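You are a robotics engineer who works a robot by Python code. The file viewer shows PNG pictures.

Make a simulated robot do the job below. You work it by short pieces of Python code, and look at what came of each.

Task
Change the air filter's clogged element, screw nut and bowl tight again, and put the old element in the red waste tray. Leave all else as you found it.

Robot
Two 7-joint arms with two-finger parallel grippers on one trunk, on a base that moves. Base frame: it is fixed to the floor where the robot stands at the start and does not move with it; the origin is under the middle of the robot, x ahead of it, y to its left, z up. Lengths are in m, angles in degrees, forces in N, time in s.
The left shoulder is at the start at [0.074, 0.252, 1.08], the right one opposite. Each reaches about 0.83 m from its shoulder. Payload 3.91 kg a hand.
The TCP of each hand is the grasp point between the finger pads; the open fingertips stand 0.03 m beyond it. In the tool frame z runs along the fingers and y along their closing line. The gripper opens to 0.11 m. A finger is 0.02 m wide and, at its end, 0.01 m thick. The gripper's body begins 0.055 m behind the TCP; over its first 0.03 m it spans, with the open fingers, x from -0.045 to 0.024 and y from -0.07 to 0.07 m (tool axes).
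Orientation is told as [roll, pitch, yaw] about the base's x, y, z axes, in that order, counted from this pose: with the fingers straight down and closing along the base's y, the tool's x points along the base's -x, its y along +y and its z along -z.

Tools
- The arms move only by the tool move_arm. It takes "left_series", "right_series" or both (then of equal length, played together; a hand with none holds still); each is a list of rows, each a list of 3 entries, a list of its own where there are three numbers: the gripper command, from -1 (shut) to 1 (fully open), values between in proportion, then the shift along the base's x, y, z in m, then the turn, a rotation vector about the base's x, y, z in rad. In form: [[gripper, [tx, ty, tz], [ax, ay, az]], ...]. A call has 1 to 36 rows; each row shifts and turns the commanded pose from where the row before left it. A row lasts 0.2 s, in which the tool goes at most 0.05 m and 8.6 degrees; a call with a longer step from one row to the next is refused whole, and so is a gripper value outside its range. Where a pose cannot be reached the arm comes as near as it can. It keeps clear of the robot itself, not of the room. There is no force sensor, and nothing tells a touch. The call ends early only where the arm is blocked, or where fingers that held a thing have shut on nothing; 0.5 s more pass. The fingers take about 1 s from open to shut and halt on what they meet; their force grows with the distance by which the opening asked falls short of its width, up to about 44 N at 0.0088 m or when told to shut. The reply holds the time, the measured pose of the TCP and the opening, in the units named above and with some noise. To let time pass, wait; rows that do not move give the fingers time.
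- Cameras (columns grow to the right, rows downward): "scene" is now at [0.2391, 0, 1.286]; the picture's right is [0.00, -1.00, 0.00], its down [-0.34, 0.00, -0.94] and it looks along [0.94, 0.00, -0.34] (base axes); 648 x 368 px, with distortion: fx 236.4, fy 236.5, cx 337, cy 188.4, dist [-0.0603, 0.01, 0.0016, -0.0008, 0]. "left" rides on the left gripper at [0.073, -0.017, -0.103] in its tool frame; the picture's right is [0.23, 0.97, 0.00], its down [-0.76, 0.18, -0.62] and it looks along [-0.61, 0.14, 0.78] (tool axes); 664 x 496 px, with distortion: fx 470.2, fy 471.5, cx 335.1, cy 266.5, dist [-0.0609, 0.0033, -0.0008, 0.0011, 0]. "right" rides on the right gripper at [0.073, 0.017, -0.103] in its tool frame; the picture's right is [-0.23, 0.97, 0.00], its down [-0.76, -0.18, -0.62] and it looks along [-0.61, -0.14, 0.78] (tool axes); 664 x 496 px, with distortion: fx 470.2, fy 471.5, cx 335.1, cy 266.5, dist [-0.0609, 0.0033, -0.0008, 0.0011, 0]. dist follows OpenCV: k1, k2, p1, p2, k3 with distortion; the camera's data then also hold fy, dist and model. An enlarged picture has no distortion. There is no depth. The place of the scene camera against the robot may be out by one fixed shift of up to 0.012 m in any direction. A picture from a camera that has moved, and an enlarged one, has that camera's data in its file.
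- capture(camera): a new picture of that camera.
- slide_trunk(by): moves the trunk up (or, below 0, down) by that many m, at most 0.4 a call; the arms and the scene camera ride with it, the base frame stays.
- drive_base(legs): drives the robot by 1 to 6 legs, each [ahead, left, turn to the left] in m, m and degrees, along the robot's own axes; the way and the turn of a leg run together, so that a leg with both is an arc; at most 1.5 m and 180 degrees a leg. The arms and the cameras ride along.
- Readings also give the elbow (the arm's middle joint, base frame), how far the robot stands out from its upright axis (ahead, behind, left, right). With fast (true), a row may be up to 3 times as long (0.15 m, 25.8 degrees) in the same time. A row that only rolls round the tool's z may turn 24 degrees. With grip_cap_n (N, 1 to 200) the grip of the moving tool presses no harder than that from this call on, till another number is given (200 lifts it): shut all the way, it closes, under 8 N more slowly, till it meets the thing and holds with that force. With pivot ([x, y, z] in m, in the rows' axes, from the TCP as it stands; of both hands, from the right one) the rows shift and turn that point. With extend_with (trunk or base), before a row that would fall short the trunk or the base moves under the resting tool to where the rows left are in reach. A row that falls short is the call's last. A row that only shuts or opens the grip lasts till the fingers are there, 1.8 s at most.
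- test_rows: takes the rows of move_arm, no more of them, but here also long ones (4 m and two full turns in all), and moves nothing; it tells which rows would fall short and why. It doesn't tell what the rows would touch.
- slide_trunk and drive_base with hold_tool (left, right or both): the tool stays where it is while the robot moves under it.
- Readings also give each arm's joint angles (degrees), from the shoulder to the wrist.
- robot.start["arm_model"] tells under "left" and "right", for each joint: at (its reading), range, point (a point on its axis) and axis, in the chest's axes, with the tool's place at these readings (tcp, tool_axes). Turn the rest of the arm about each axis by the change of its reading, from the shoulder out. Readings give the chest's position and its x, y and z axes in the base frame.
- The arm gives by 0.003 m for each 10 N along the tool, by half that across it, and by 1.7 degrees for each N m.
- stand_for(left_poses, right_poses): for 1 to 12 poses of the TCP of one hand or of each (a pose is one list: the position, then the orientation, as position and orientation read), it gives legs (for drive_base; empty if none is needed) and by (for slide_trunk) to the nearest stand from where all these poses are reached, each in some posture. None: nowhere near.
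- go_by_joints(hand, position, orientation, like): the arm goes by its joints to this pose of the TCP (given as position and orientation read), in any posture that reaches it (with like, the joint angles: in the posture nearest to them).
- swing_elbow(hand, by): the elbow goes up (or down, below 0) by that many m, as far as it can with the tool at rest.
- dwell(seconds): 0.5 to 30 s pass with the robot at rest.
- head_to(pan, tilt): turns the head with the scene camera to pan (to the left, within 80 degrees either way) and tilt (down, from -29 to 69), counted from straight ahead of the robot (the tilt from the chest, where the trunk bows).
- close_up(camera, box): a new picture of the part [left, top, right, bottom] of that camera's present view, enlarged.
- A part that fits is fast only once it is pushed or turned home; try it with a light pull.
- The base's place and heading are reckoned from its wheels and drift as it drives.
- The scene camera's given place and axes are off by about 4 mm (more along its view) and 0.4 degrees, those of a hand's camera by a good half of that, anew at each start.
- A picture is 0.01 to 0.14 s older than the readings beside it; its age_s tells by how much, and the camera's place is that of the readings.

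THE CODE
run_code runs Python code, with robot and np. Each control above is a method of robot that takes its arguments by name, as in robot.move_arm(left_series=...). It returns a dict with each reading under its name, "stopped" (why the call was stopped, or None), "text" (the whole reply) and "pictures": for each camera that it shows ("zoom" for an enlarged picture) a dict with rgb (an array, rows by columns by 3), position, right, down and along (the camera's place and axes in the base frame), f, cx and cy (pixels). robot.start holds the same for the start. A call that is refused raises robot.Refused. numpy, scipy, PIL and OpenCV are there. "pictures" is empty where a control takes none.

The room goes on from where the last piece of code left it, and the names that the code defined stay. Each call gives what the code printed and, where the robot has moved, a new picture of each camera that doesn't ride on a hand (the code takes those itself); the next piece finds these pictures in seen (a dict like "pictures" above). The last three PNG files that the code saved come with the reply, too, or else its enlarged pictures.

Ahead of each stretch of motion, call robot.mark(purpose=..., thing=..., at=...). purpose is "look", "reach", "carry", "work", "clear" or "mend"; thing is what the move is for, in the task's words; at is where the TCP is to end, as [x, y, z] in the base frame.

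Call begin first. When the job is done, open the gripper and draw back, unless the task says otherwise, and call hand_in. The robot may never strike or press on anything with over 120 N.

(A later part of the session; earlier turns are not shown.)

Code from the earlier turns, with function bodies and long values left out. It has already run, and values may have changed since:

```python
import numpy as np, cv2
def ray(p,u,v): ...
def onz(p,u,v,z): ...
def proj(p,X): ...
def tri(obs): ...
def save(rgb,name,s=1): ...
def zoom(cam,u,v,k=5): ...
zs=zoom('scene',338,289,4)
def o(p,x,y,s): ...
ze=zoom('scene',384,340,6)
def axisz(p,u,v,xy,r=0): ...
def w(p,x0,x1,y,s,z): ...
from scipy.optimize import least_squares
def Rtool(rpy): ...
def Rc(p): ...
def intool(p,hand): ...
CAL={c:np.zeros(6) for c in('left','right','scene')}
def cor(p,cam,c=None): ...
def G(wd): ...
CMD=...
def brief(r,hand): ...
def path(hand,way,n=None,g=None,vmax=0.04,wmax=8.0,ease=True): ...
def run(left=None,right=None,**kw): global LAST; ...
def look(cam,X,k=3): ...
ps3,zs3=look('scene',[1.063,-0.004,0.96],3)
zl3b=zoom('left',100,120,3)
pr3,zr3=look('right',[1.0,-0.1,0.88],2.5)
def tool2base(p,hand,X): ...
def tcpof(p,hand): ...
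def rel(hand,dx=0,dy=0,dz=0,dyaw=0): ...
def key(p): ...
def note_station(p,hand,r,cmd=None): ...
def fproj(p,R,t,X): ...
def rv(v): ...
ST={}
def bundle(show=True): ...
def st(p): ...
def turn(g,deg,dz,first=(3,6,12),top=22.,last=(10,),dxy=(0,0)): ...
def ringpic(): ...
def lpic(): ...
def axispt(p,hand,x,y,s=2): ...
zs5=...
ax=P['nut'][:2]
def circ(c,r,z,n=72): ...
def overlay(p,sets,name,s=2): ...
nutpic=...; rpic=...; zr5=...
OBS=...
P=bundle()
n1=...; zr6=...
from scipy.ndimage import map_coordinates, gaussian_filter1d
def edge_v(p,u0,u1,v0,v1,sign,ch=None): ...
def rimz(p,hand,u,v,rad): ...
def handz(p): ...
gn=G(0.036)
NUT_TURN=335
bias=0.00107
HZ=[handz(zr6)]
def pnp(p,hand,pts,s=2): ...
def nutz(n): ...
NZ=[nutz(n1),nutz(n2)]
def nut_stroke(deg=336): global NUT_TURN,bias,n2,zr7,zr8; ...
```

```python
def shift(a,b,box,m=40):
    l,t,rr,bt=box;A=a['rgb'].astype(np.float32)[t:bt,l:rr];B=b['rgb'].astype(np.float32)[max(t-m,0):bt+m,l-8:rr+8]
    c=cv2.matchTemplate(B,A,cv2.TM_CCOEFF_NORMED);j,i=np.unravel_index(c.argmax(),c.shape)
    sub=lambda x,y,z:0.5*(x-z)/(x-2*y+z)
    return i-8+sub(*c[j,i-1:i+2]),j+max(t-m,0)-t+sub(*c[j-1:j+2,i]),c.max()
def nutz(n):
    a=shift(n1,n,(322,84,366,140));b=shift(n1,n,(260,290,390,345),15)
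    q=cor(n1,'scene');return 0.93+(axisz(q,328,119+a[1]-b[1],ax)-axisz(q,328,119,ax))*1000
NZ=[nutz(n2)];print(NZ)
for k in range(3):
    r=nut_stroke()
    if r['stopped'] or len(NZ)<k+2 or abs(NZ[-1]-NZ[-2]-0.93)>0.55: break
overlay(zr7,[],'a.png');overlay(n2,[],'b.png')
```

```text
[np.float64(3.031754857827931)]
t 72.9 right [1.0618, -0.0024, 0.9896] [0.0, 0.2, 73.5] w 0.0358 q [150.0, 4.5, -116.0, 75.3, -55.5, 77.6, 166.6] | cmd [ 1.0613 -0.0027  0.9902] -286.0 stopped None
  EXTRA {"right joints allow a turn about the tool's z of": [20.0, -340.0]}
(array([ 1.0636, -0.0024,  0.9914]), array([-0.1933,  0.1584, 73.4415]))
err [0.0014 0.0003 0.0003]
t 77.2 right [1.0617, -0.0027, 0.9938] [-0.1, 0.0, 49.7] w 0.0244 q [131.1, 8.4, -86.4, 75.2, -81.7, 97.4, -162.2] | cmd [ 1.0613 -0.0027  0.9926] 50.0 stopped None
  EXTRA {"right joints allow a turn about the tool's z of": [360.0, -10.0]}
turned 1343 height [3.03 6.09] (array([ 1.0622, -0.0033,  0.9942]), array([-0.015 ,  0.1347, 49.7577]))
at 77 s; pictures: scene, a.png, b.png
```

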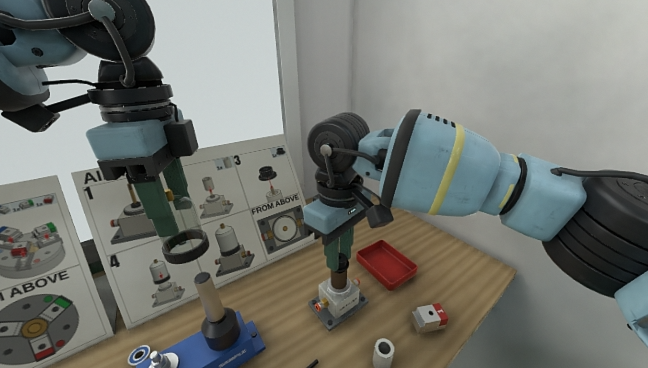

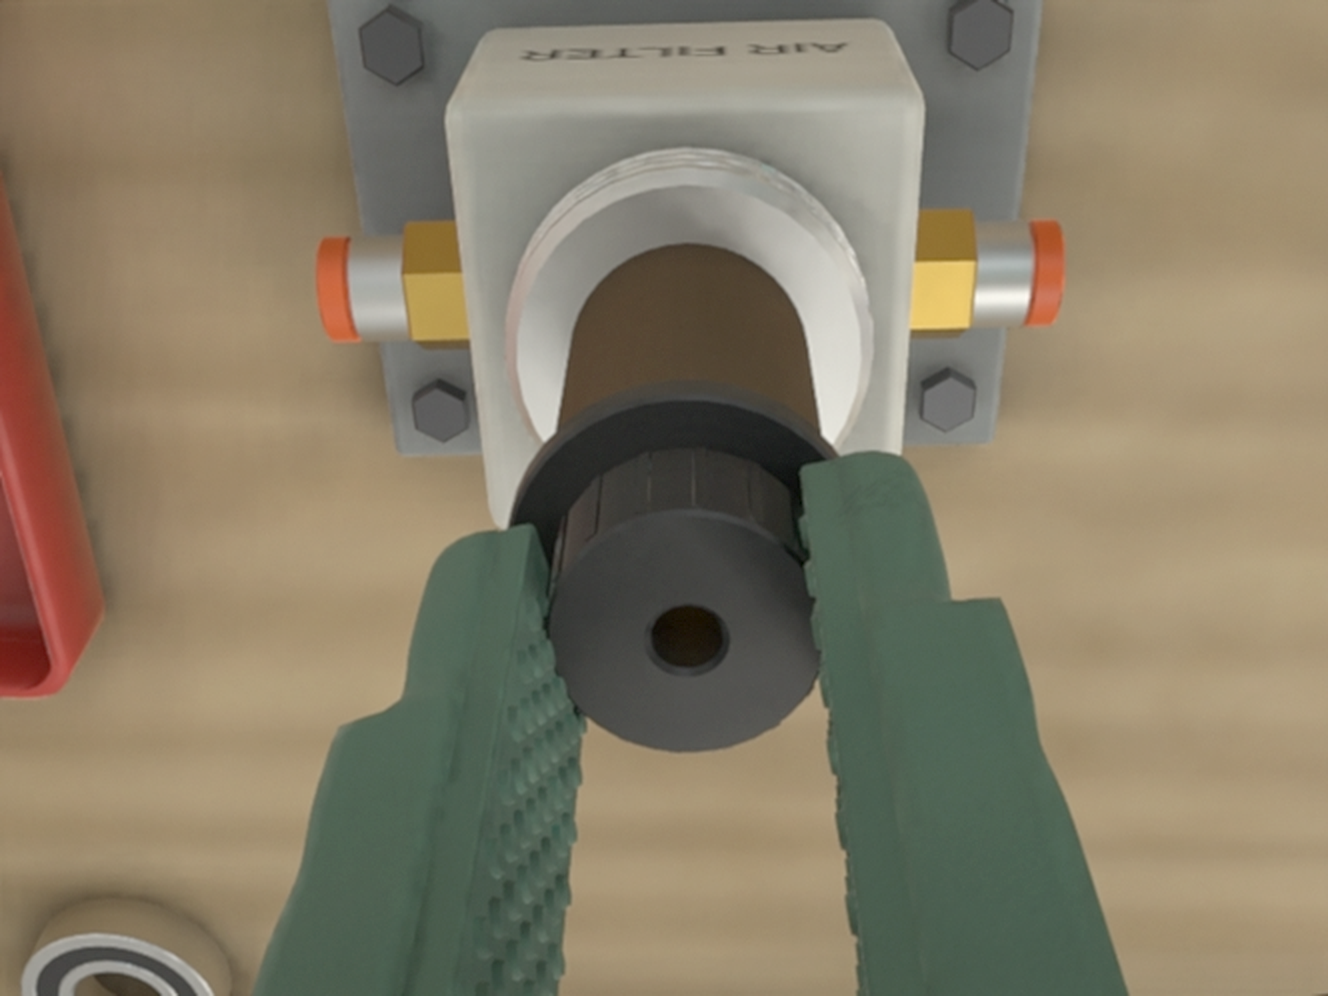

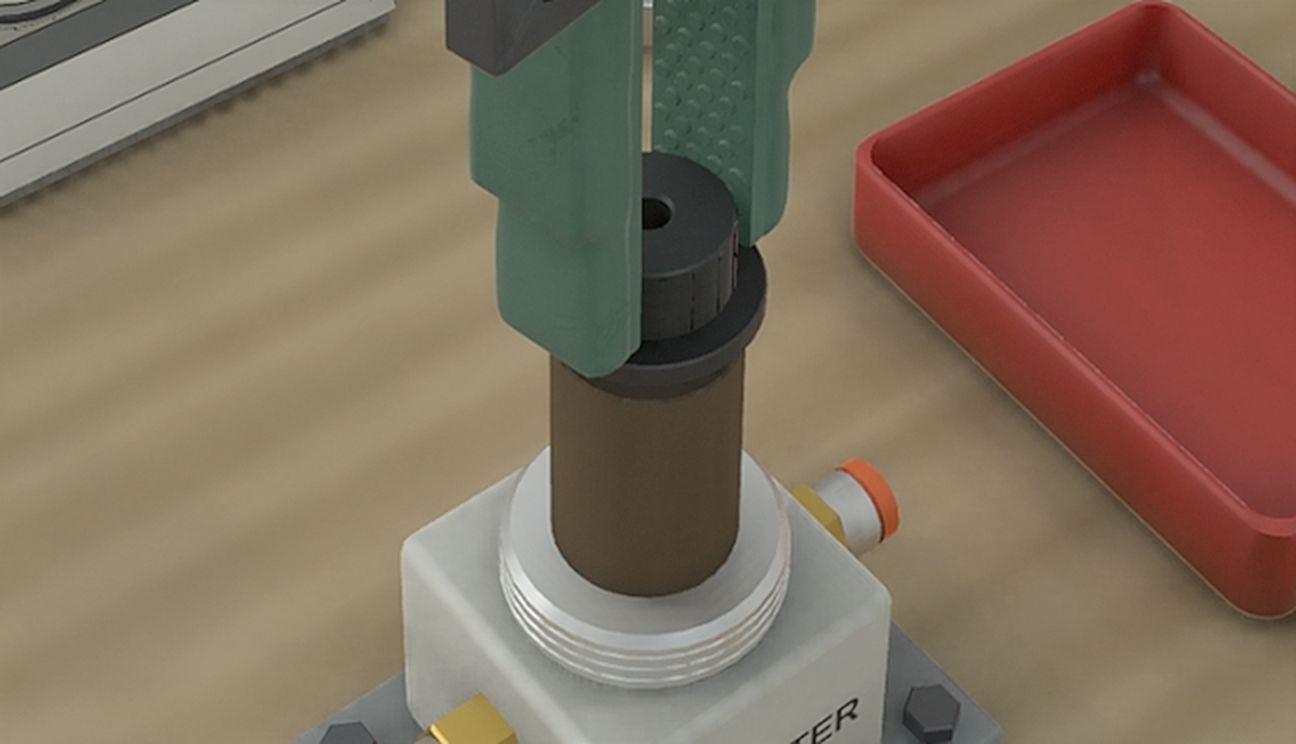

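```python
NUT_FREE=dict(p=CMD['right']['p'].copy(),yaw=CMD['right']['yaw']);zr_free=zr7;n_free=n2
print('table',tri([o(cor(st(zl3b),'left'),486,368,1.5),o(cor(st(ze),'scene'),1035,326,2),o(cor(st(zr3),'right'),390,478,2)]))
q=cor(st(zs5),'scene')
print('plate bottom',onz(*o(cor(st(zs),'scene'),722,858,2.5),0.858),onz(*o(cor(st(zs),'scene'),722,882,2.5),0.85))
ps=cor(robot.capture(camera='scene')['pictures']['scene'],'scene')
xs=np.arange(1.3,0.88,-0.0005);ys=np.arange(0.2,-0.35,-0.0005)
X,Y=np.meshgrid(xs,ys,indexing='ij');uv=proj(cor(st(ps3),'scene'),np.c_[X.ravel(),Y.ravel(),np.full(X.size,0.85)]).astype(np.float32)
im=cv2.remap(ps3['rgb'].astype(np.uint8),uv[:,0].reshape(X.shape),uv[:,1].reshape(X.shape),cv2.INTER_CUBIC)
for x in np.arange(0.9,1.3,0.05):
    j=int((1.3-x)/0.0005);cv2.line(im,(0,j),(2000,j),(0,255,255),1);cv2.putText(im,'%.2f'%x,(2,j-2),0,0.5,(255,255,255))
for y in np.arange(-0.3,0.2,0.05):
    i=int((0.2-y)/0.0005);cv2.line(im,(i,0),(i,2000),(0,255,255),1);cv2.putText(im,'%.2f'%y,(i+2,14),0,0.5,(255,255,255))
save(im,'a.png')
for z in (0.87,0.875):
    c4=np.array([onz(*o(q,x,y,2.5),z) for x,y in ((936,362),(1118,265),(1391,468),(1191,598))]);print(c4,c4.mean(0))
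print(onz(*o(q,1188,648,2.5),0.85))
```

```text
table (array([ 0.9988, -0.1468,  0.8503]), [array([-0.7,  1.5]), array([-1.8, -1.5]), array([-0.5, -1.4])])
plate bottom [1.0039 0.0135 0.858 ] [1.0044 0.0135 0.85  ]
[[ 1.189  -0.0482  0.87  ]
 [ 1.2396 -0.1176  0.87  ]
 [ 1.143  -0.1863  0.87  ]
 [ 1.0933 -0.1137  0.87  ]] [ 1.1662 -0.1164  0.87  ]
[[ 1.1835 -0.0475  0.875 ]
 [ 1.2335 -0.1161  0.875 ]
 [ 1.1381 -0.1839  0.875 ]
 [ 1.0891 -0.1123  0.875 ]] [ 1.161 -0.115  0.875]
[ 1.0928 -0.115   0.85  ]
at 77 s; pictures: a.png
```

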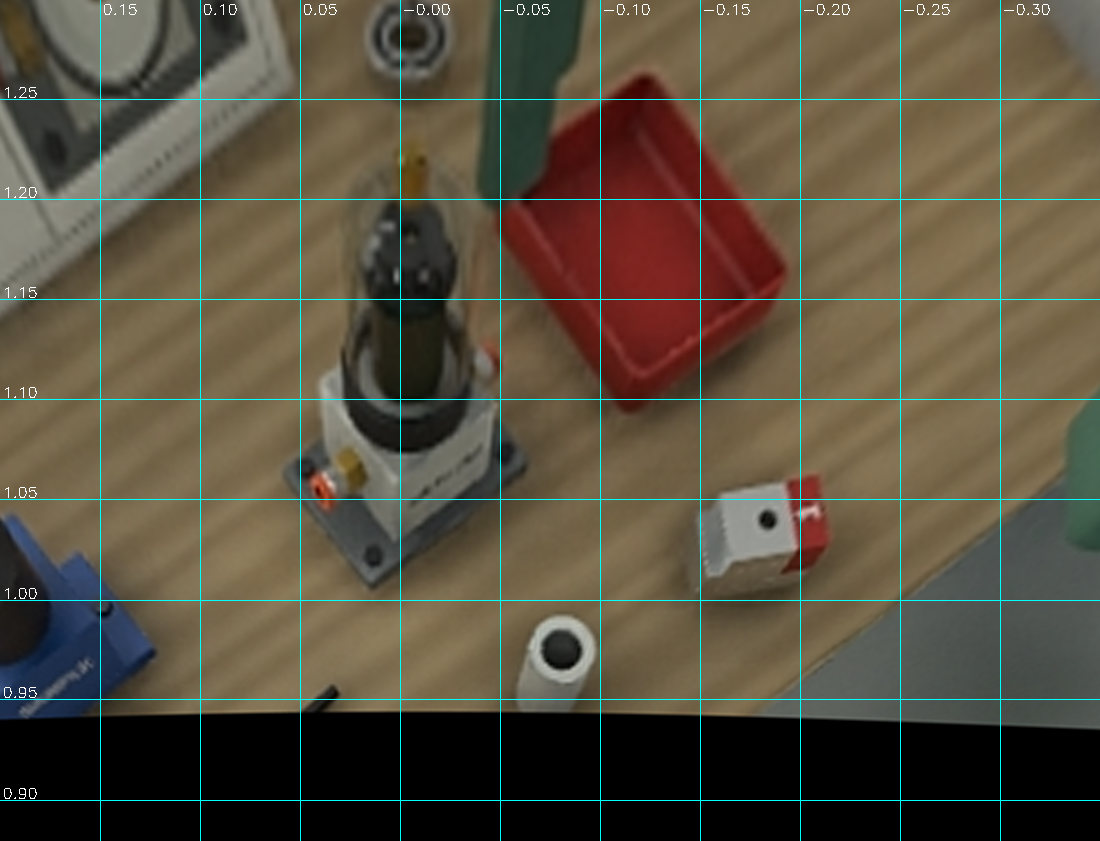

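```python
print(pnp(zr_free,'right',[('A',(980,37)),('C',(391,51)),('B',(947,404)),('D',(440,416))]),axispt(zr_free,'right',687.5,639.5))
NUTSPOT=np.array([1.015,-0.09,0.8847])
Rr=path('right',[rel('right',dz=0.012),rel('right',dz=0.028),([1.04,-0.045,1.02],46),([1.015,-0.09,0.96],40),([1.015,-0.09,0.895],40)],vmax=0.02)
Rr+=[[-1,[0,0,-0.007],[0,0,0]],[-1,[0,0,-0.0033],[0,0,0]]]
print(CMD['right']['p']+np.cumsum([x[1] for x in Rr],0))
t=robot.test_rows(right_series=Rr);print(t['text'])
if t['text']=='every row is in reach':
    robot.mark(purpose='carry',thing='nut',at=list(map(float,NUTSPOT)))
    r=run(right=Rr)
    zr9=rpic();ps6,zs6=look('scene',[1.03,-0.05,0.9],3.5)
    print(tcpof(zr9,'right'))
    overlay(zr9,[],'a.png');overlay(zs6,[],'b.png',2.5)
```

```text
(array([ 1.0617, -0.0032,  0.994 ]), array([ 0.0127,  0.1144, 49.6441])) [ 0.0236 -0.1022 19.4985]
[[ 1.0613 -0.0027  1.0005]
 [ 1.0613 -0.0027  1.0176]
 [ 1.0587 -0.0079  1.0206]
 [ 1.0494 -0.0265  1.0204]
 [ 1.0402 -0.0446  1.02  ]
 [ 1.0331 -0.0577  1.0151]
 [ 1.0258 -0.0709  1.0029]
 [ 1.0196 -0.082   0.9865]
 [ 1.0157 -0.0888  0.9691]
 [ 1.015  -0.09    0.9533]
 [ 1.015  -0.09    0.937 ]
 [ 1.015  -0.09    0.9194]
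 [ 1.015  -0.09    0.9036]
 [ 1.015  -0.09    0.895 ]
 [ 1.015  -0.09    0.888 ]
 [ 1.015  -0.09    0.8847]]
every row is in reach
t 80.7 right [1.0148, -0.0905, 0.8861] [-0.1, 0.0, 39.6] w 0.0244 q [122.9, 26.7, -93.0, 100.6, -88.9, 87.7, -145.8] | cmd [ 1.015  -0.09    0.8847] 40.0 stopped None
  EXTRA {"right joints allow a turn about the tool's z of": [320.0, -20.0]}
(array([ 1.0149, -0.0914,  0.886 ]), array([-0.0244,  0.0709, 39.6527]))
at 81 s; pictures: scene, a.png, b.png
```

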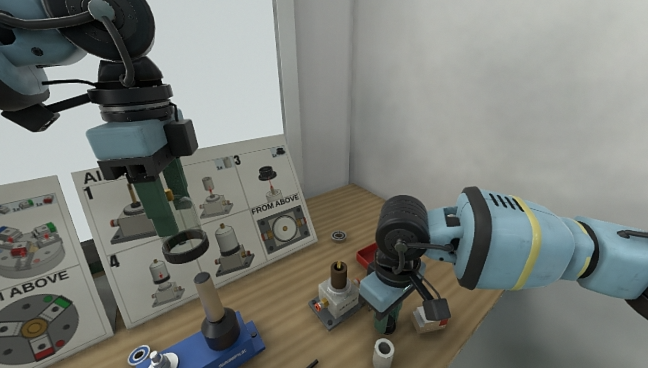

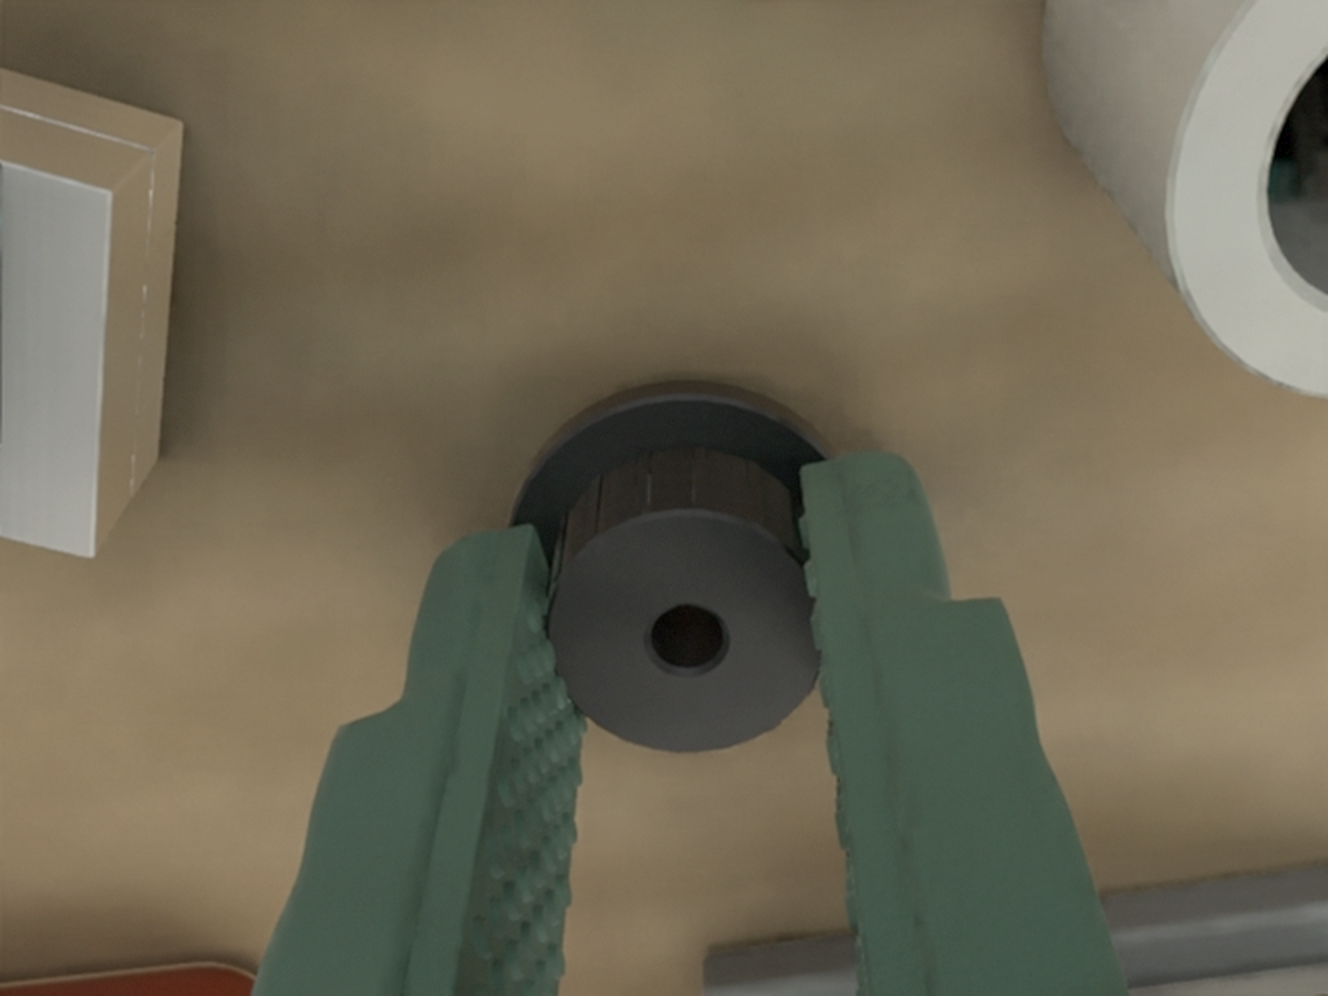

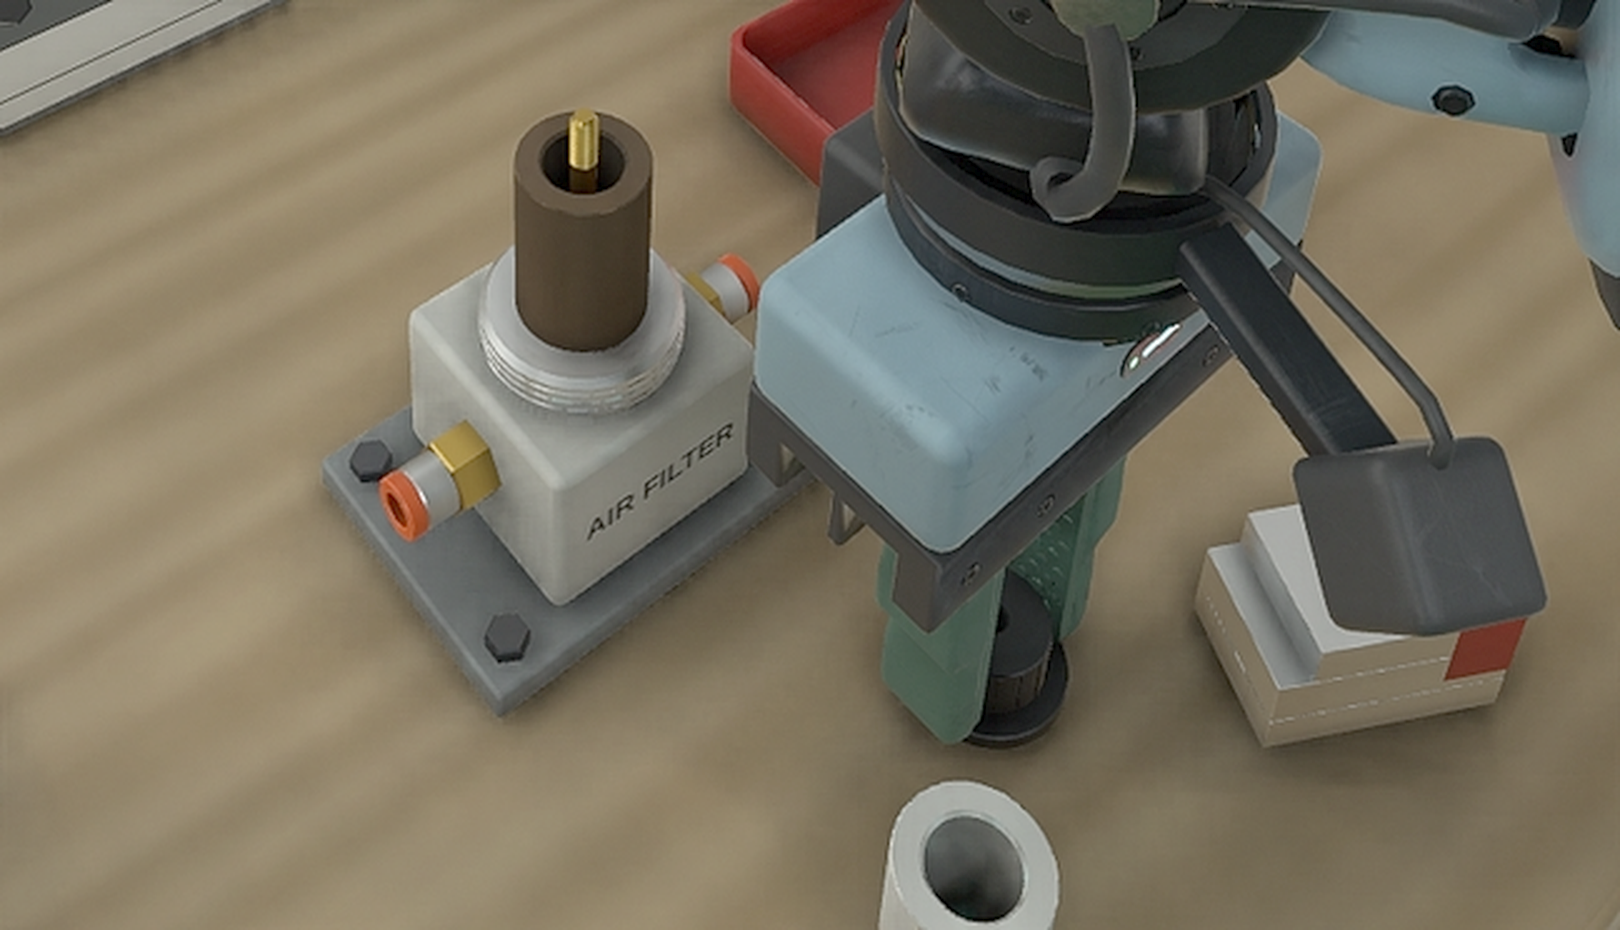

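```python
OBS+=[('new','scene',o(zs6,973,866,2.5)),('A','scene',o(zs6,507,634,2.5)),('B','scene',o(zs6,370,457,2.5)),('stud','scene',o(zs6,584,116,2.5))]
print('old top',axisz(*o(cor(zs6,'scene'),583,161,2.5),ax),axisz(*o(cor(zs6,'scene'),584,116,2.5),ax))
robot.mark(purpose='clear',thing='nut',at=[1.015,-0.09,0.92])
r=run(right=[[G(0.04),[0,0,0],[0,0,0]]])
zr10=rpic();print(shift(zr9,zr10,(300,270,390,370),15))
AXC=np.array([1.0613,-0.0028])
Rr=path('right',[rel('right',dz=0.03),([1.02,-0.08,0.97],36),([1.045,-0.033,1.012],30),([*AXC,1.0],25),([*AXC,0.955],25)],vmax=0.025,g=G(0.055))
print(CMD['right']['p']+np.cumsum([x[1] for x in Rr],0))
robot.mark(purpose='reach',thing='old element',at=[1.0615,-0.003,0.955])
r=run(right=Rr)
zr11=rpic();n3=nutpic();print(tcpof(zr11,'right'))
overlay(zr10,[],'c.png',1);overlay(zr11,[],'a.png');overlay(n3,[],'b.png')
```

```text
old top 0.9514266175087274 0.9643579594822392
t 81.3 right [1.0148, -0.0904, 0.8861] [-0.1, 0.0, 39.6] w 0.0399 q [122.9, 26.7, -93.0, 100.6, -88.9, 87.7, -145.8] | cmd [ 1.015  -0.09    0.8847] 40.0 stopped None
  EXTRA {"right joints allow a turn about the tool's z of": [320.0, -20.0]}
(np.float64(-0.05636195093393326), np.float64(0.10620996356010437), np.float32(0.94172215))
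[[ 1.015  -0.09    0.8948]
 [ 1.015  -0.09    0.9136]
 [ 1.0159 -0.0882  0.9366]
 [ 1.0182 -0.0835  0.9589]
 [ 1.0218 -0.0766  0.9773]
 [ 1.0292 -0.0626  0.9956]
 [ 1.0389 -0.0444  1.009 ]
 [ 1.049  -0.0255  1.0112]
 [ 1.0604 -0.0044  1.003 ]
 [ 1.0613 -0.0028  0.9887]
 [ 1.0613 -0.0028  0.9681]
 [ 1.0613 -0.0028  0.955 ]]
t 84.1 right [1.0606, -0.0021, 0.9556] [-0.3, -0.1, 24.7] w 0.0552 q [128.2, 9.1, -89.5, 77.3, -83.6, 93.2, -136.4] | cmd [ 1.0613 -0.0028  0.955 ] 25.0 stopped None
  EXTRA {"right joints allow a turn about the tool's z of": [330.0, -30.0]}
(array([ 1.0611, -0.0042,  0.9566]), array([-0.08  , -0.1069, 24.633 ]))
at 84 s; pictures: scene, c.png, a.png, b.png
```

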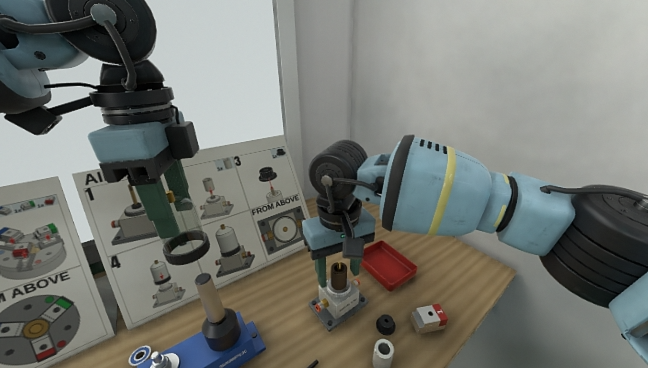

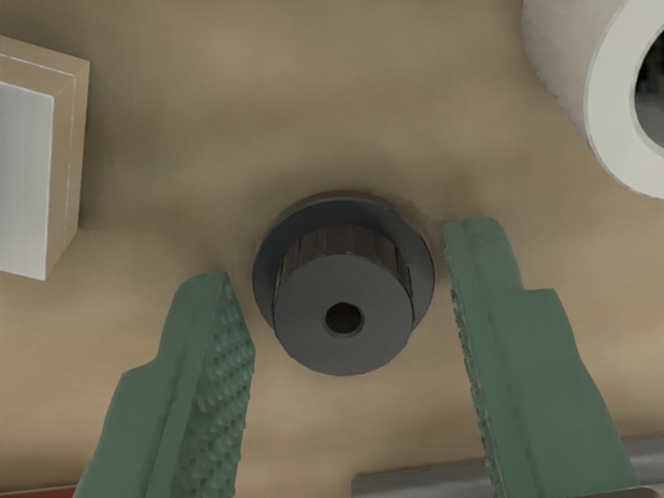

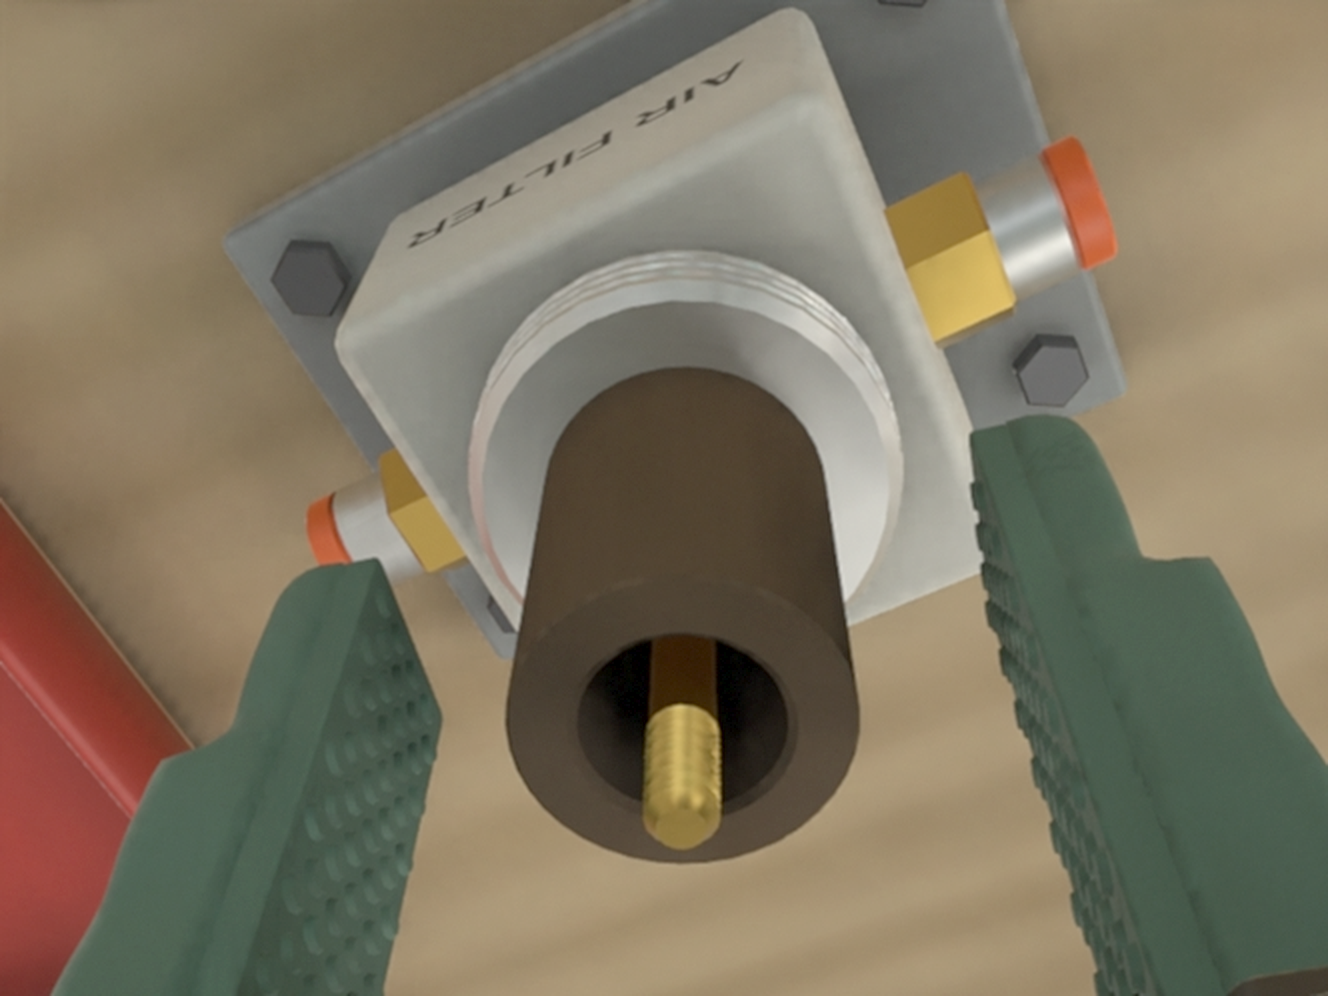

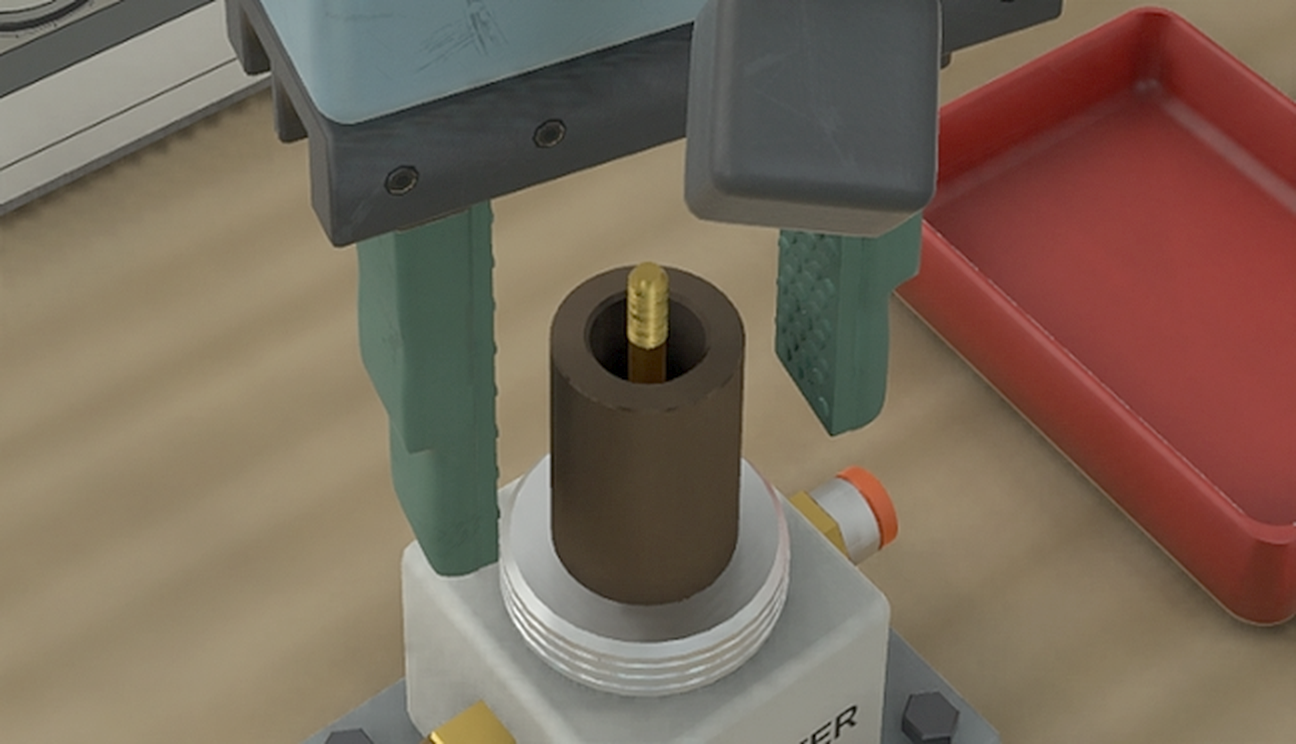

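```python
note_station(zr11,'right',r,CMD['right']['p'])
OBS+=[('B','right',o(zr11,1052,375,2)),('C','right',o(zr11,308,282,2)),('stud','right',o(zr11,681,826,2))]
print(pnp(zr11,'right',[('B',(1052,375)),('C',(308,282)),('stud',(681,826))]),axispt(zr11,'right',681,826))
Rr=path('right',[rel('right',dz=0.012),rel('right',dz=0.04),rel('right',dz=0.068),([1.10,-0.05,1.025],10),([1.16,-0.116,0.97],-20),([1.16,-0.116,0.908],-20)],vmax=0.021)
Rr=[[-1]+x[1:] for x in Rr]
Rr=[[-1,[0,0,0],[0,0,0]]]+Rr+[[-1,[0,0,-0.007],[0,0,0]],[-1,[0,0,-0.004],[0,0,0]]]
print(CMD['right']['p']+np.cumsum([x[1] for x in Rr],0))
t=robot.test_rows(right_series=Rr);print(t['text'])
if t['text']=='every row is in reach':
    robot.mark(purpose='carry',thing='old element',at=[1.16,-0.116,0.898])
    r=run(right=Rr,grip_cap_n=25)
    zr12=rpic();ps7,zs7=look('scene',[1.11,-0.06,0.9],4)
    print(tcpof(zr12,'right'))
    overlay(zr12,[],'a.png');overlay(zs7,[],'b.png',2.5)
```

```text
(array([ 1.0618, -0.0026,  0.9567]), array([-0.1646, -0.0233, 24.6181])) [ 0.1409 -0.5917 -7.9588]
[[ 1.0613 -0.0028  0.955 ]
 [ 1.0613 -0.0028  0.963 ]
 [ 1.0613 -0.0028  0.9782]
 [ 1.0613 -0.0028  0.996 ]
 [ 1.0613 -0.0028  1.0177]
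 [ 1.0628 -0.0046  1.0236]
 [ 1.0729 -0.0172  1.0244]
 [ 1.0875 -0.0351  1.0249]
 [ 1.1006 -0.0507  1.025 ]
 [ 1.1128 -0.0645  1.0223]
 [ 1.1263 -0.0795  1.0154]
 [ 1.1394 -0.0938  1.0055]
 [ 1.1505 -0.1058  0.9935]
 [ 1.1579 -0.1137  0.9806]
 [ 1.16   -0.116   0.9677]
 [ 1.16   -0.116   0.9525]
 [ 1.16   -0.116   0.9344]
 [ 1.16   -0.116   0.9174]
 [ 1.16   -0.116   0.908 ]
 [ 1.16   -0.116   0.901 ]
 [ 1.16   -0.116   0.897 ]]
every row is in reach
t 90.0 right [1.1598, -0.1162, 0.9003] [0.0, 0.0, -20.3] w 0.0287 q [124.1, 14.7, -94.0, 59.0, -85.8, 88.7, -115.5] | cmd [ 1.16  -0.116  0.897] -20.0 stopped None
  EXTRA {"right joints allow a turn about the tool's z of": [290.0, -50.0]}
(array([ 1.1607, -0.1163,  0.9002]), array([  0.0479,   0.1304, -20.5411]))
at 90 s; pictures: scene, a.png, b.png
```

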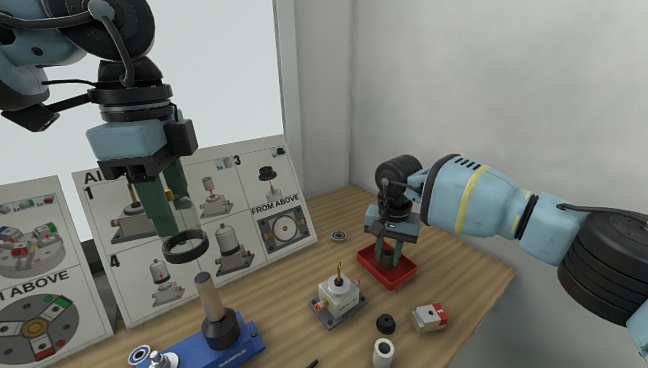

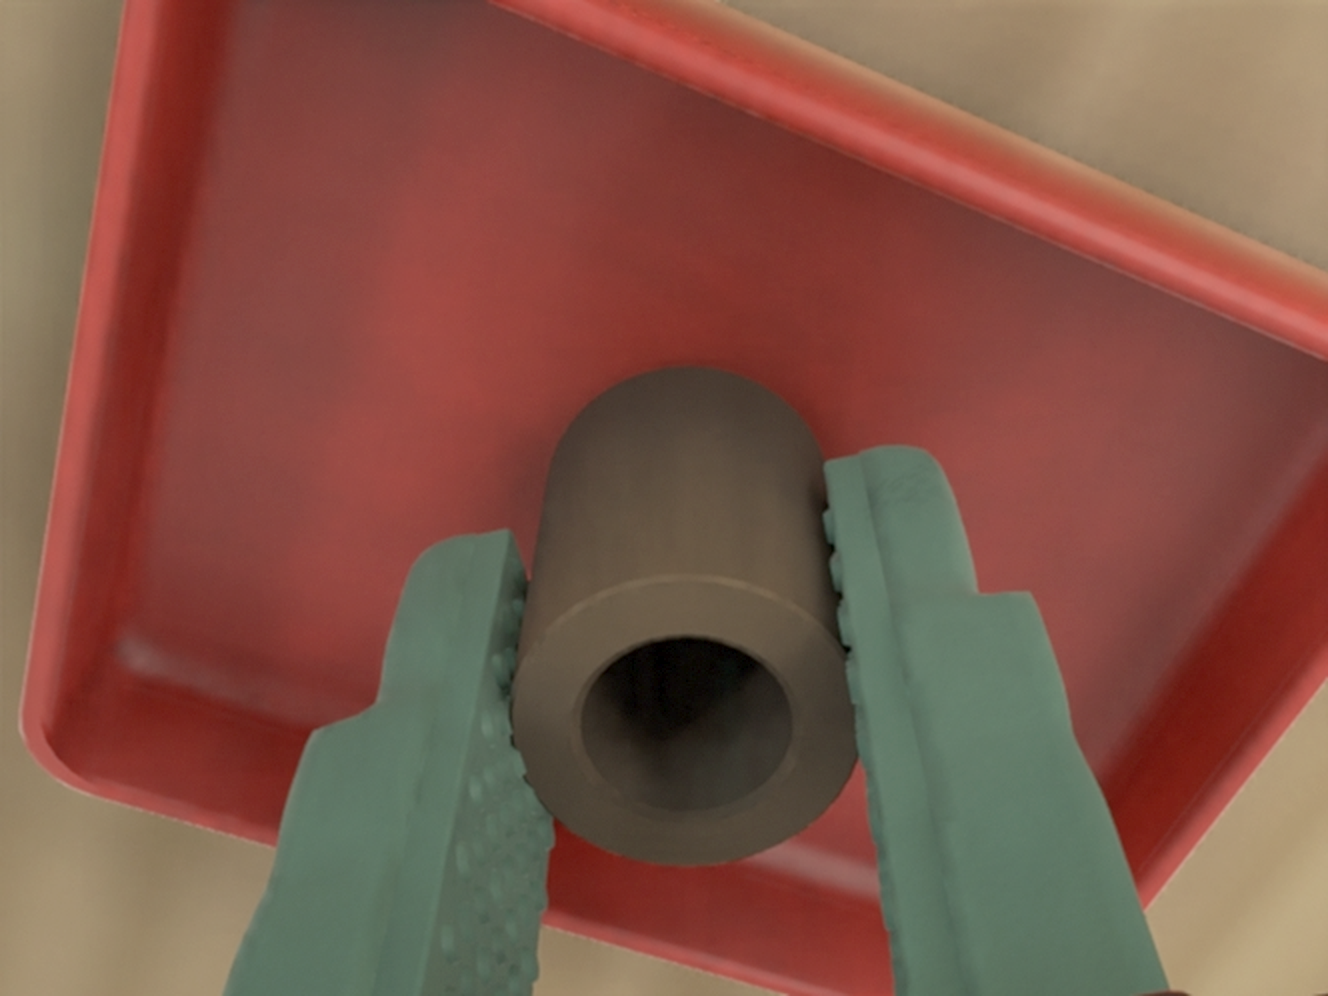

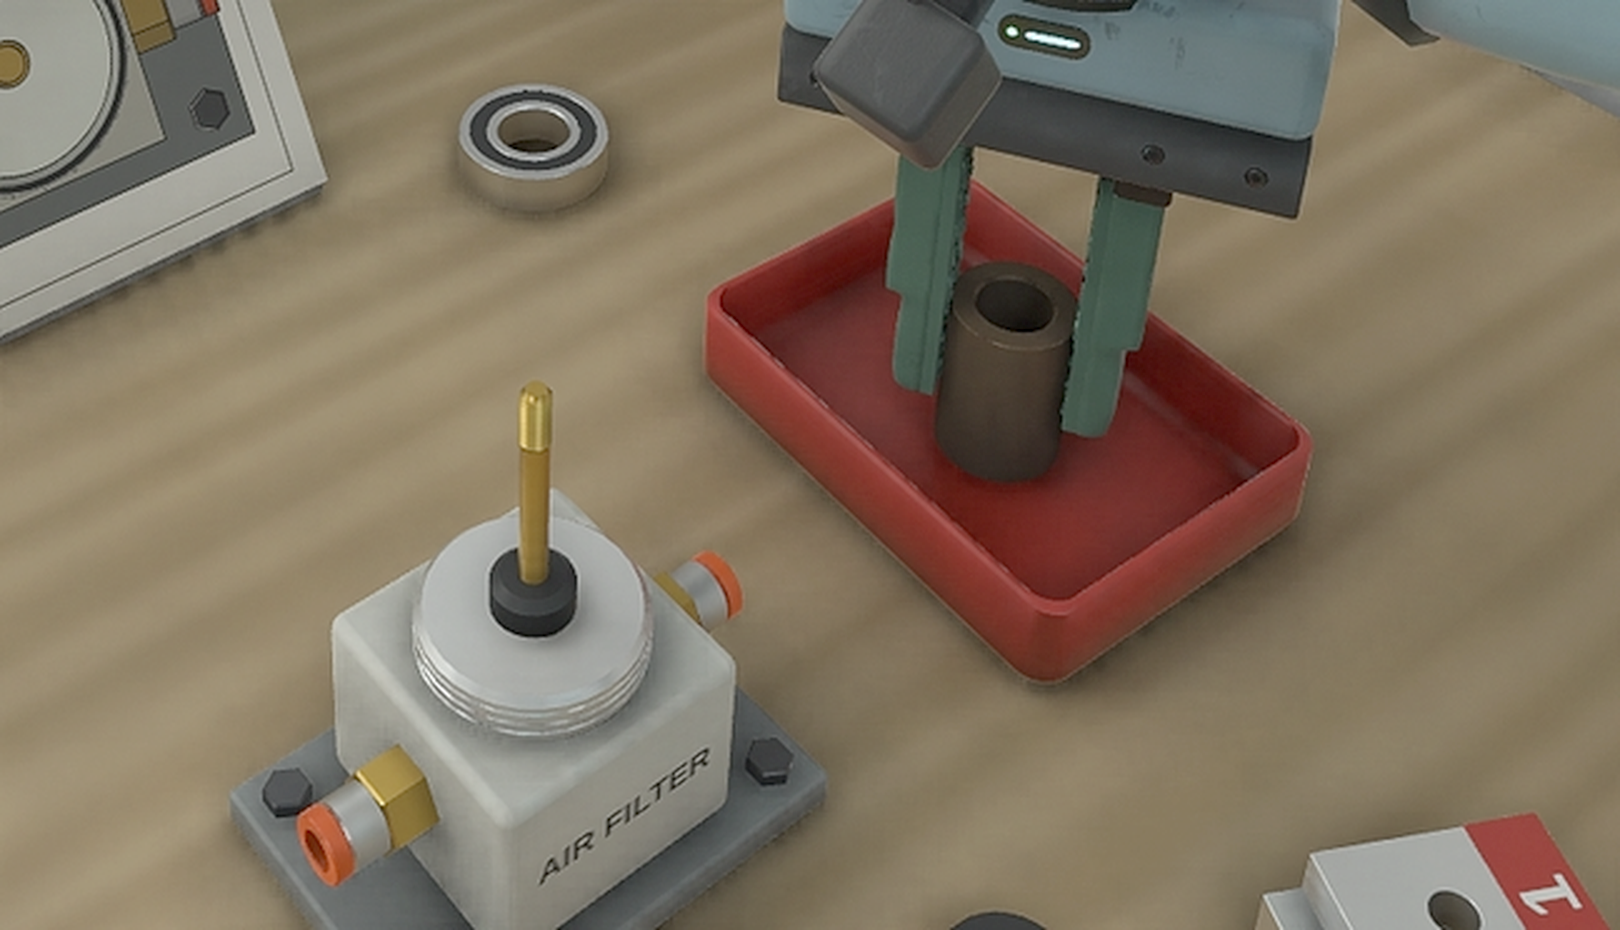

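```python
P=bundle(False);P['D']=P['B']+P['C']-P['A'];print(P)
robot.mark(purpose='clear',thing='old element',at=[1.16,-0.116,0.945])
r=run(right=[[G(0.046),[0,0,0],[0,0,0]]])
NE=P['new'][:2]+[-0.0003,0.0002]
Rr=path('right',[rel('right',dz=0.02),rel('right',dz=0.045),([1.10,-0.108,0.965],-10),([0.99,-0.082,0.962],6),([*NE,0.94],10),([*NE,0.895],10)],vmax=0.028,g=G(0.055))
print(CMD['right']['p']+np.cumsum([x[1] for x in Rr],0))
robot.mark(purpose='reach',thing='new element',at=[0.952,-0.073,0.896])
r=run(right=Rr)
zr13=rpic();ps8,zs8=look('scene',[0.955,-0.073,0.88],5);print(tcpof(zr13,'right'))
overlay(zr13,[],'a.png');overlay(zs8,[],'b.png')
```

```text
{'A': array([1.0149, 0.0125, 0.8606]), 'B': array([1.0577, 0.0457, 0.8605]), 'C': array([ 1.0652, -0.0523,  0.8606]), 'brass': array([ 1.0615, -0.0034,  0.9934]), 'jaw': array([ 1.0192, -0.1715,  0.8792]), 'new': array([ 0.9522, -0.0734,  0.8919]), 'nut': array([ 1.0614, -0.0032,  0.9684]), 'stud': array([ 1.0614, -0.0033,  0.9647]), 'D': array([ 1.1079, -0.0191,  0.8606])}
t 90.5 right [1.1603, -0.1161, 0.8977] [0.0, -0.1, -20.3] w 0.0457 q [123.9, 14.8, -94.2, 59.2, -85.9, 88.4, -115.4] | cmd [ 1.16  -0.116  0.897] -20.0 stopped None
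  EXTRA {"right joints allow a turn about the tool's z of": [290.0, -50.0]}
[[ 1.16   -0.116   0.9091]
 [ 1.16   -0.116   0.9336]
 [ 1.1529 -0.1151  0.9511]
 [ 1.1237 -0.1114  0.962 ]
 [ 1.0941 -0.107   0.965 ]
 [ 1.0677 -0.1015  0.9648]
 [ 1.0408 -0.0948  0.9642]
 [ 1.0143 -0.088   0.9633]
 [ 0.9891 -0.0818  0.9619]
 [ 0.9605 -0.0752  0.9512]
 [ 0.9519 -0.0732  0.9326]
 [ 0.9519 -0.0732  0.9096]
 [ 0.9519 -0.0732  0.895 ]]
t 93.5 right [0.9512, -0.0733, 0.8955] [-0.1, 0.3, 9.5] w 0.0547 q [125.8, 26.6, -94.2, 112.7, -86.8, 86.6, -103.7] | cmd [ 0.9519 -0.0732  0.895 ] 10.0 stopped None
  EXTRA {"right joints allow a turn about the tool's z of": [300.0, -60.0]}
(array([ 0.9526, -0.0722,  0.895 ]), array([-0.1182,  0.1499,  9.4312]))
at 94 s; pictures: scene, a.png, b.png
```

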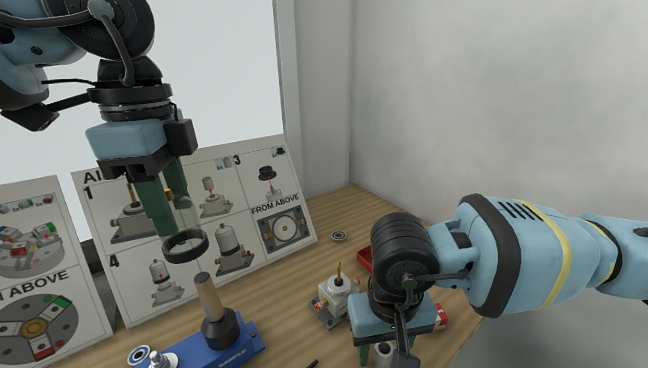

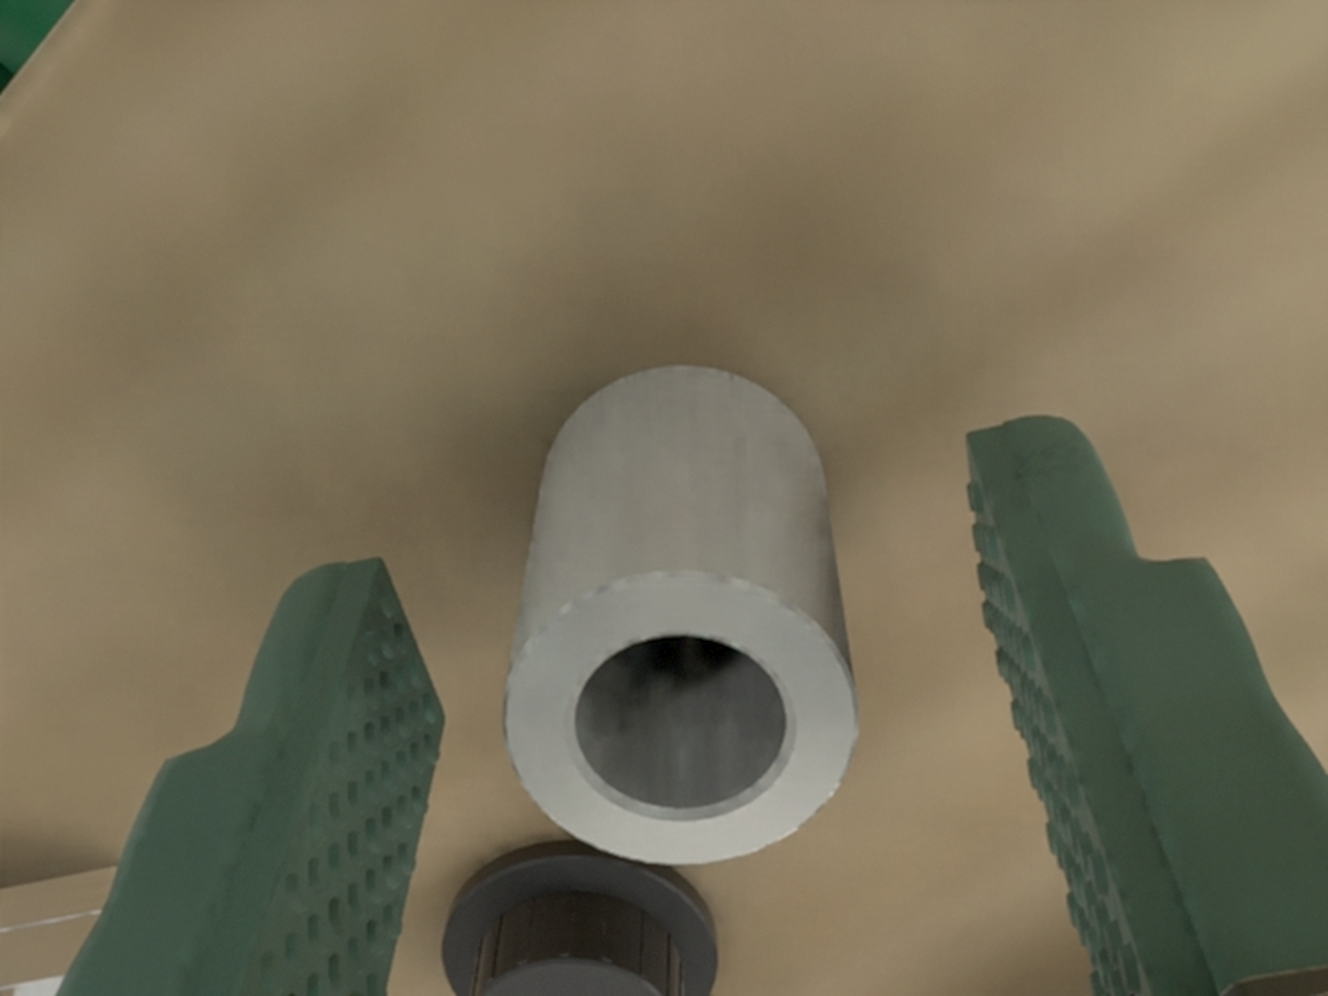

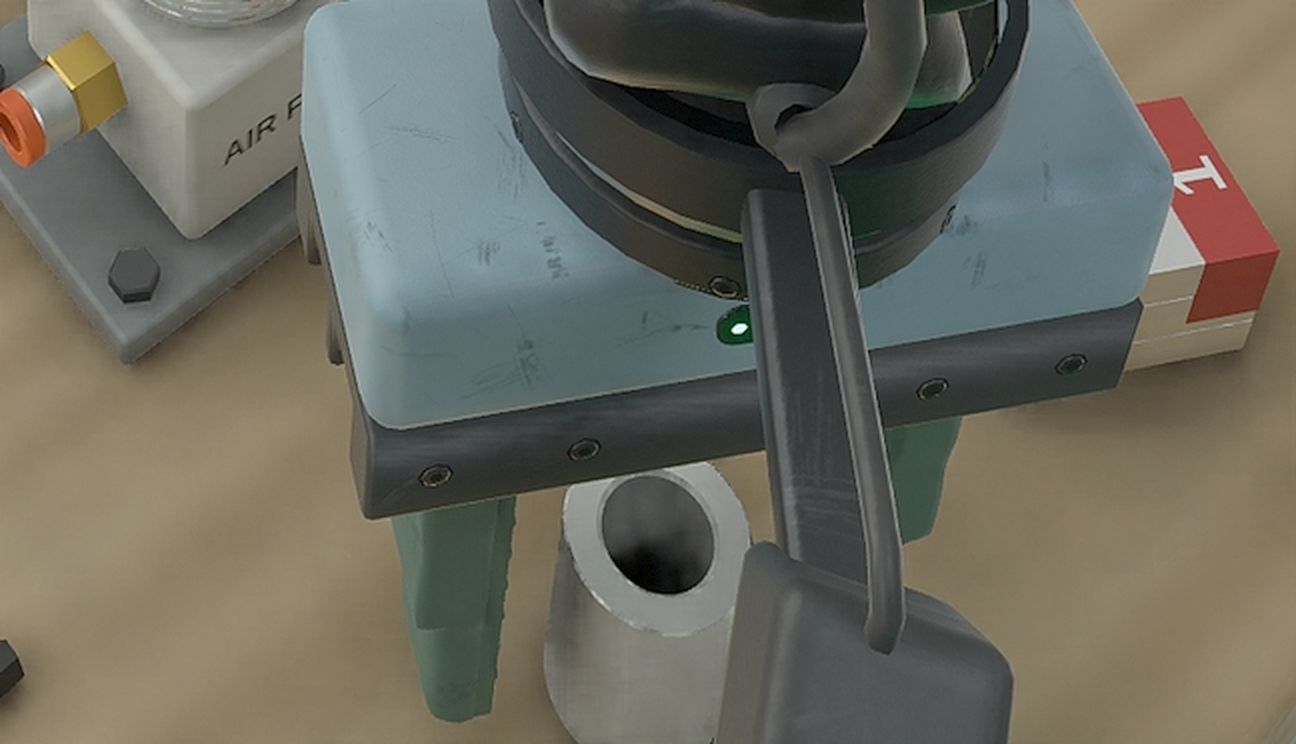

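```python
AXC=np.array([1.0614,-0.0032])
Rr=path('right',[rel('right',dz=0.025),([0.975,-0.06,0.985],14),([1.03,-0.022,1.028],22),([*AXC,1.024],25),([*AXC,1.005],25),([*AXC,0.97],25)],vmax=0.02)
Rr=[[-1,[0,0,0],[0,0,0]]]+[[-1]+x[1:] for x in Rr]+[[-1,[0,0,-d_],[0,0,0]] for d_ in (0.005,0.004,0.004,0.003,0.001)]
print(CMD['right']['p']+np.cumsum([x[1] for x in Rr],0))
robot.mark(purpose='carry',thing='new element',at=[1.0615,-0.003,0.955])
r=run(right=Rr)
zr14=rpic();n4=nutpic();print(tcpof(zr14,'right'))
overlay(zr14,[],'a.png');save(np.vstack([n3['rgb'],n4['rgb']]),'b.png',2)
```

```text
[[ 0.9519 -0.0732  0.895 ]
 [ 0.9519 -0.0732  0.9033]
 [ 0.9519 -0.0732  0.9187]
 [ 0.9539 -0.0721  0.9367]
 [ 0.9595 -0.069   0.9549]
 [ 0.9672 -0.0646  0.9717]
 [ 0.9755 -0.0597  0.9858]
 [ 0.9853 -0.0532  0.999 ]
 [ 0.9976 -0.0444  1.0119]
 [ 1.0114 -0.0346  1.0222]
 [ 1.0257 -0.0248  1.0276]
 [ 1.0427 -0.0142  1.0275]
 [ 1.0598 -0.0041  1.0252]
 [ 1.0614 -0.0032  1.0131]
 [ 1.0614 -0.0032  0.9936]
 [ 1.0614 -0.0032  0.9782]
 [ 1.0614 -0.0032  0.97  ]
 [ 1.0614 -0.0032  0.965 ]
 [ 1.0614 -0.0032  0.961 ]
 [ 1.0614 -0.0032  0.957 ]
 [ 1.0614 -0.0032  0.954 ]
 [ 1.0614 -0.0032  0.953 ]]
t 99.3 right [1.0624, -0.002, 0.9549] [-0.1, -0.1, 24.6] w 0.0291 q [129.1, 9.1, -90.5, 77.2, -82.6, 92.6, -136.4] | cmd [ 1.0614 -0.0032  0.953 ] 25.0 stopped None
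  EXTRA {"right joints allow a turn about the tool's z of": [330.0, -30.0]}
(array([ 1.0618, -0.0043,  0.9557]), array([-0.1204, -0.0611, 24.4713]))
at 99 s; pictures: scene, a.png, b.png
```

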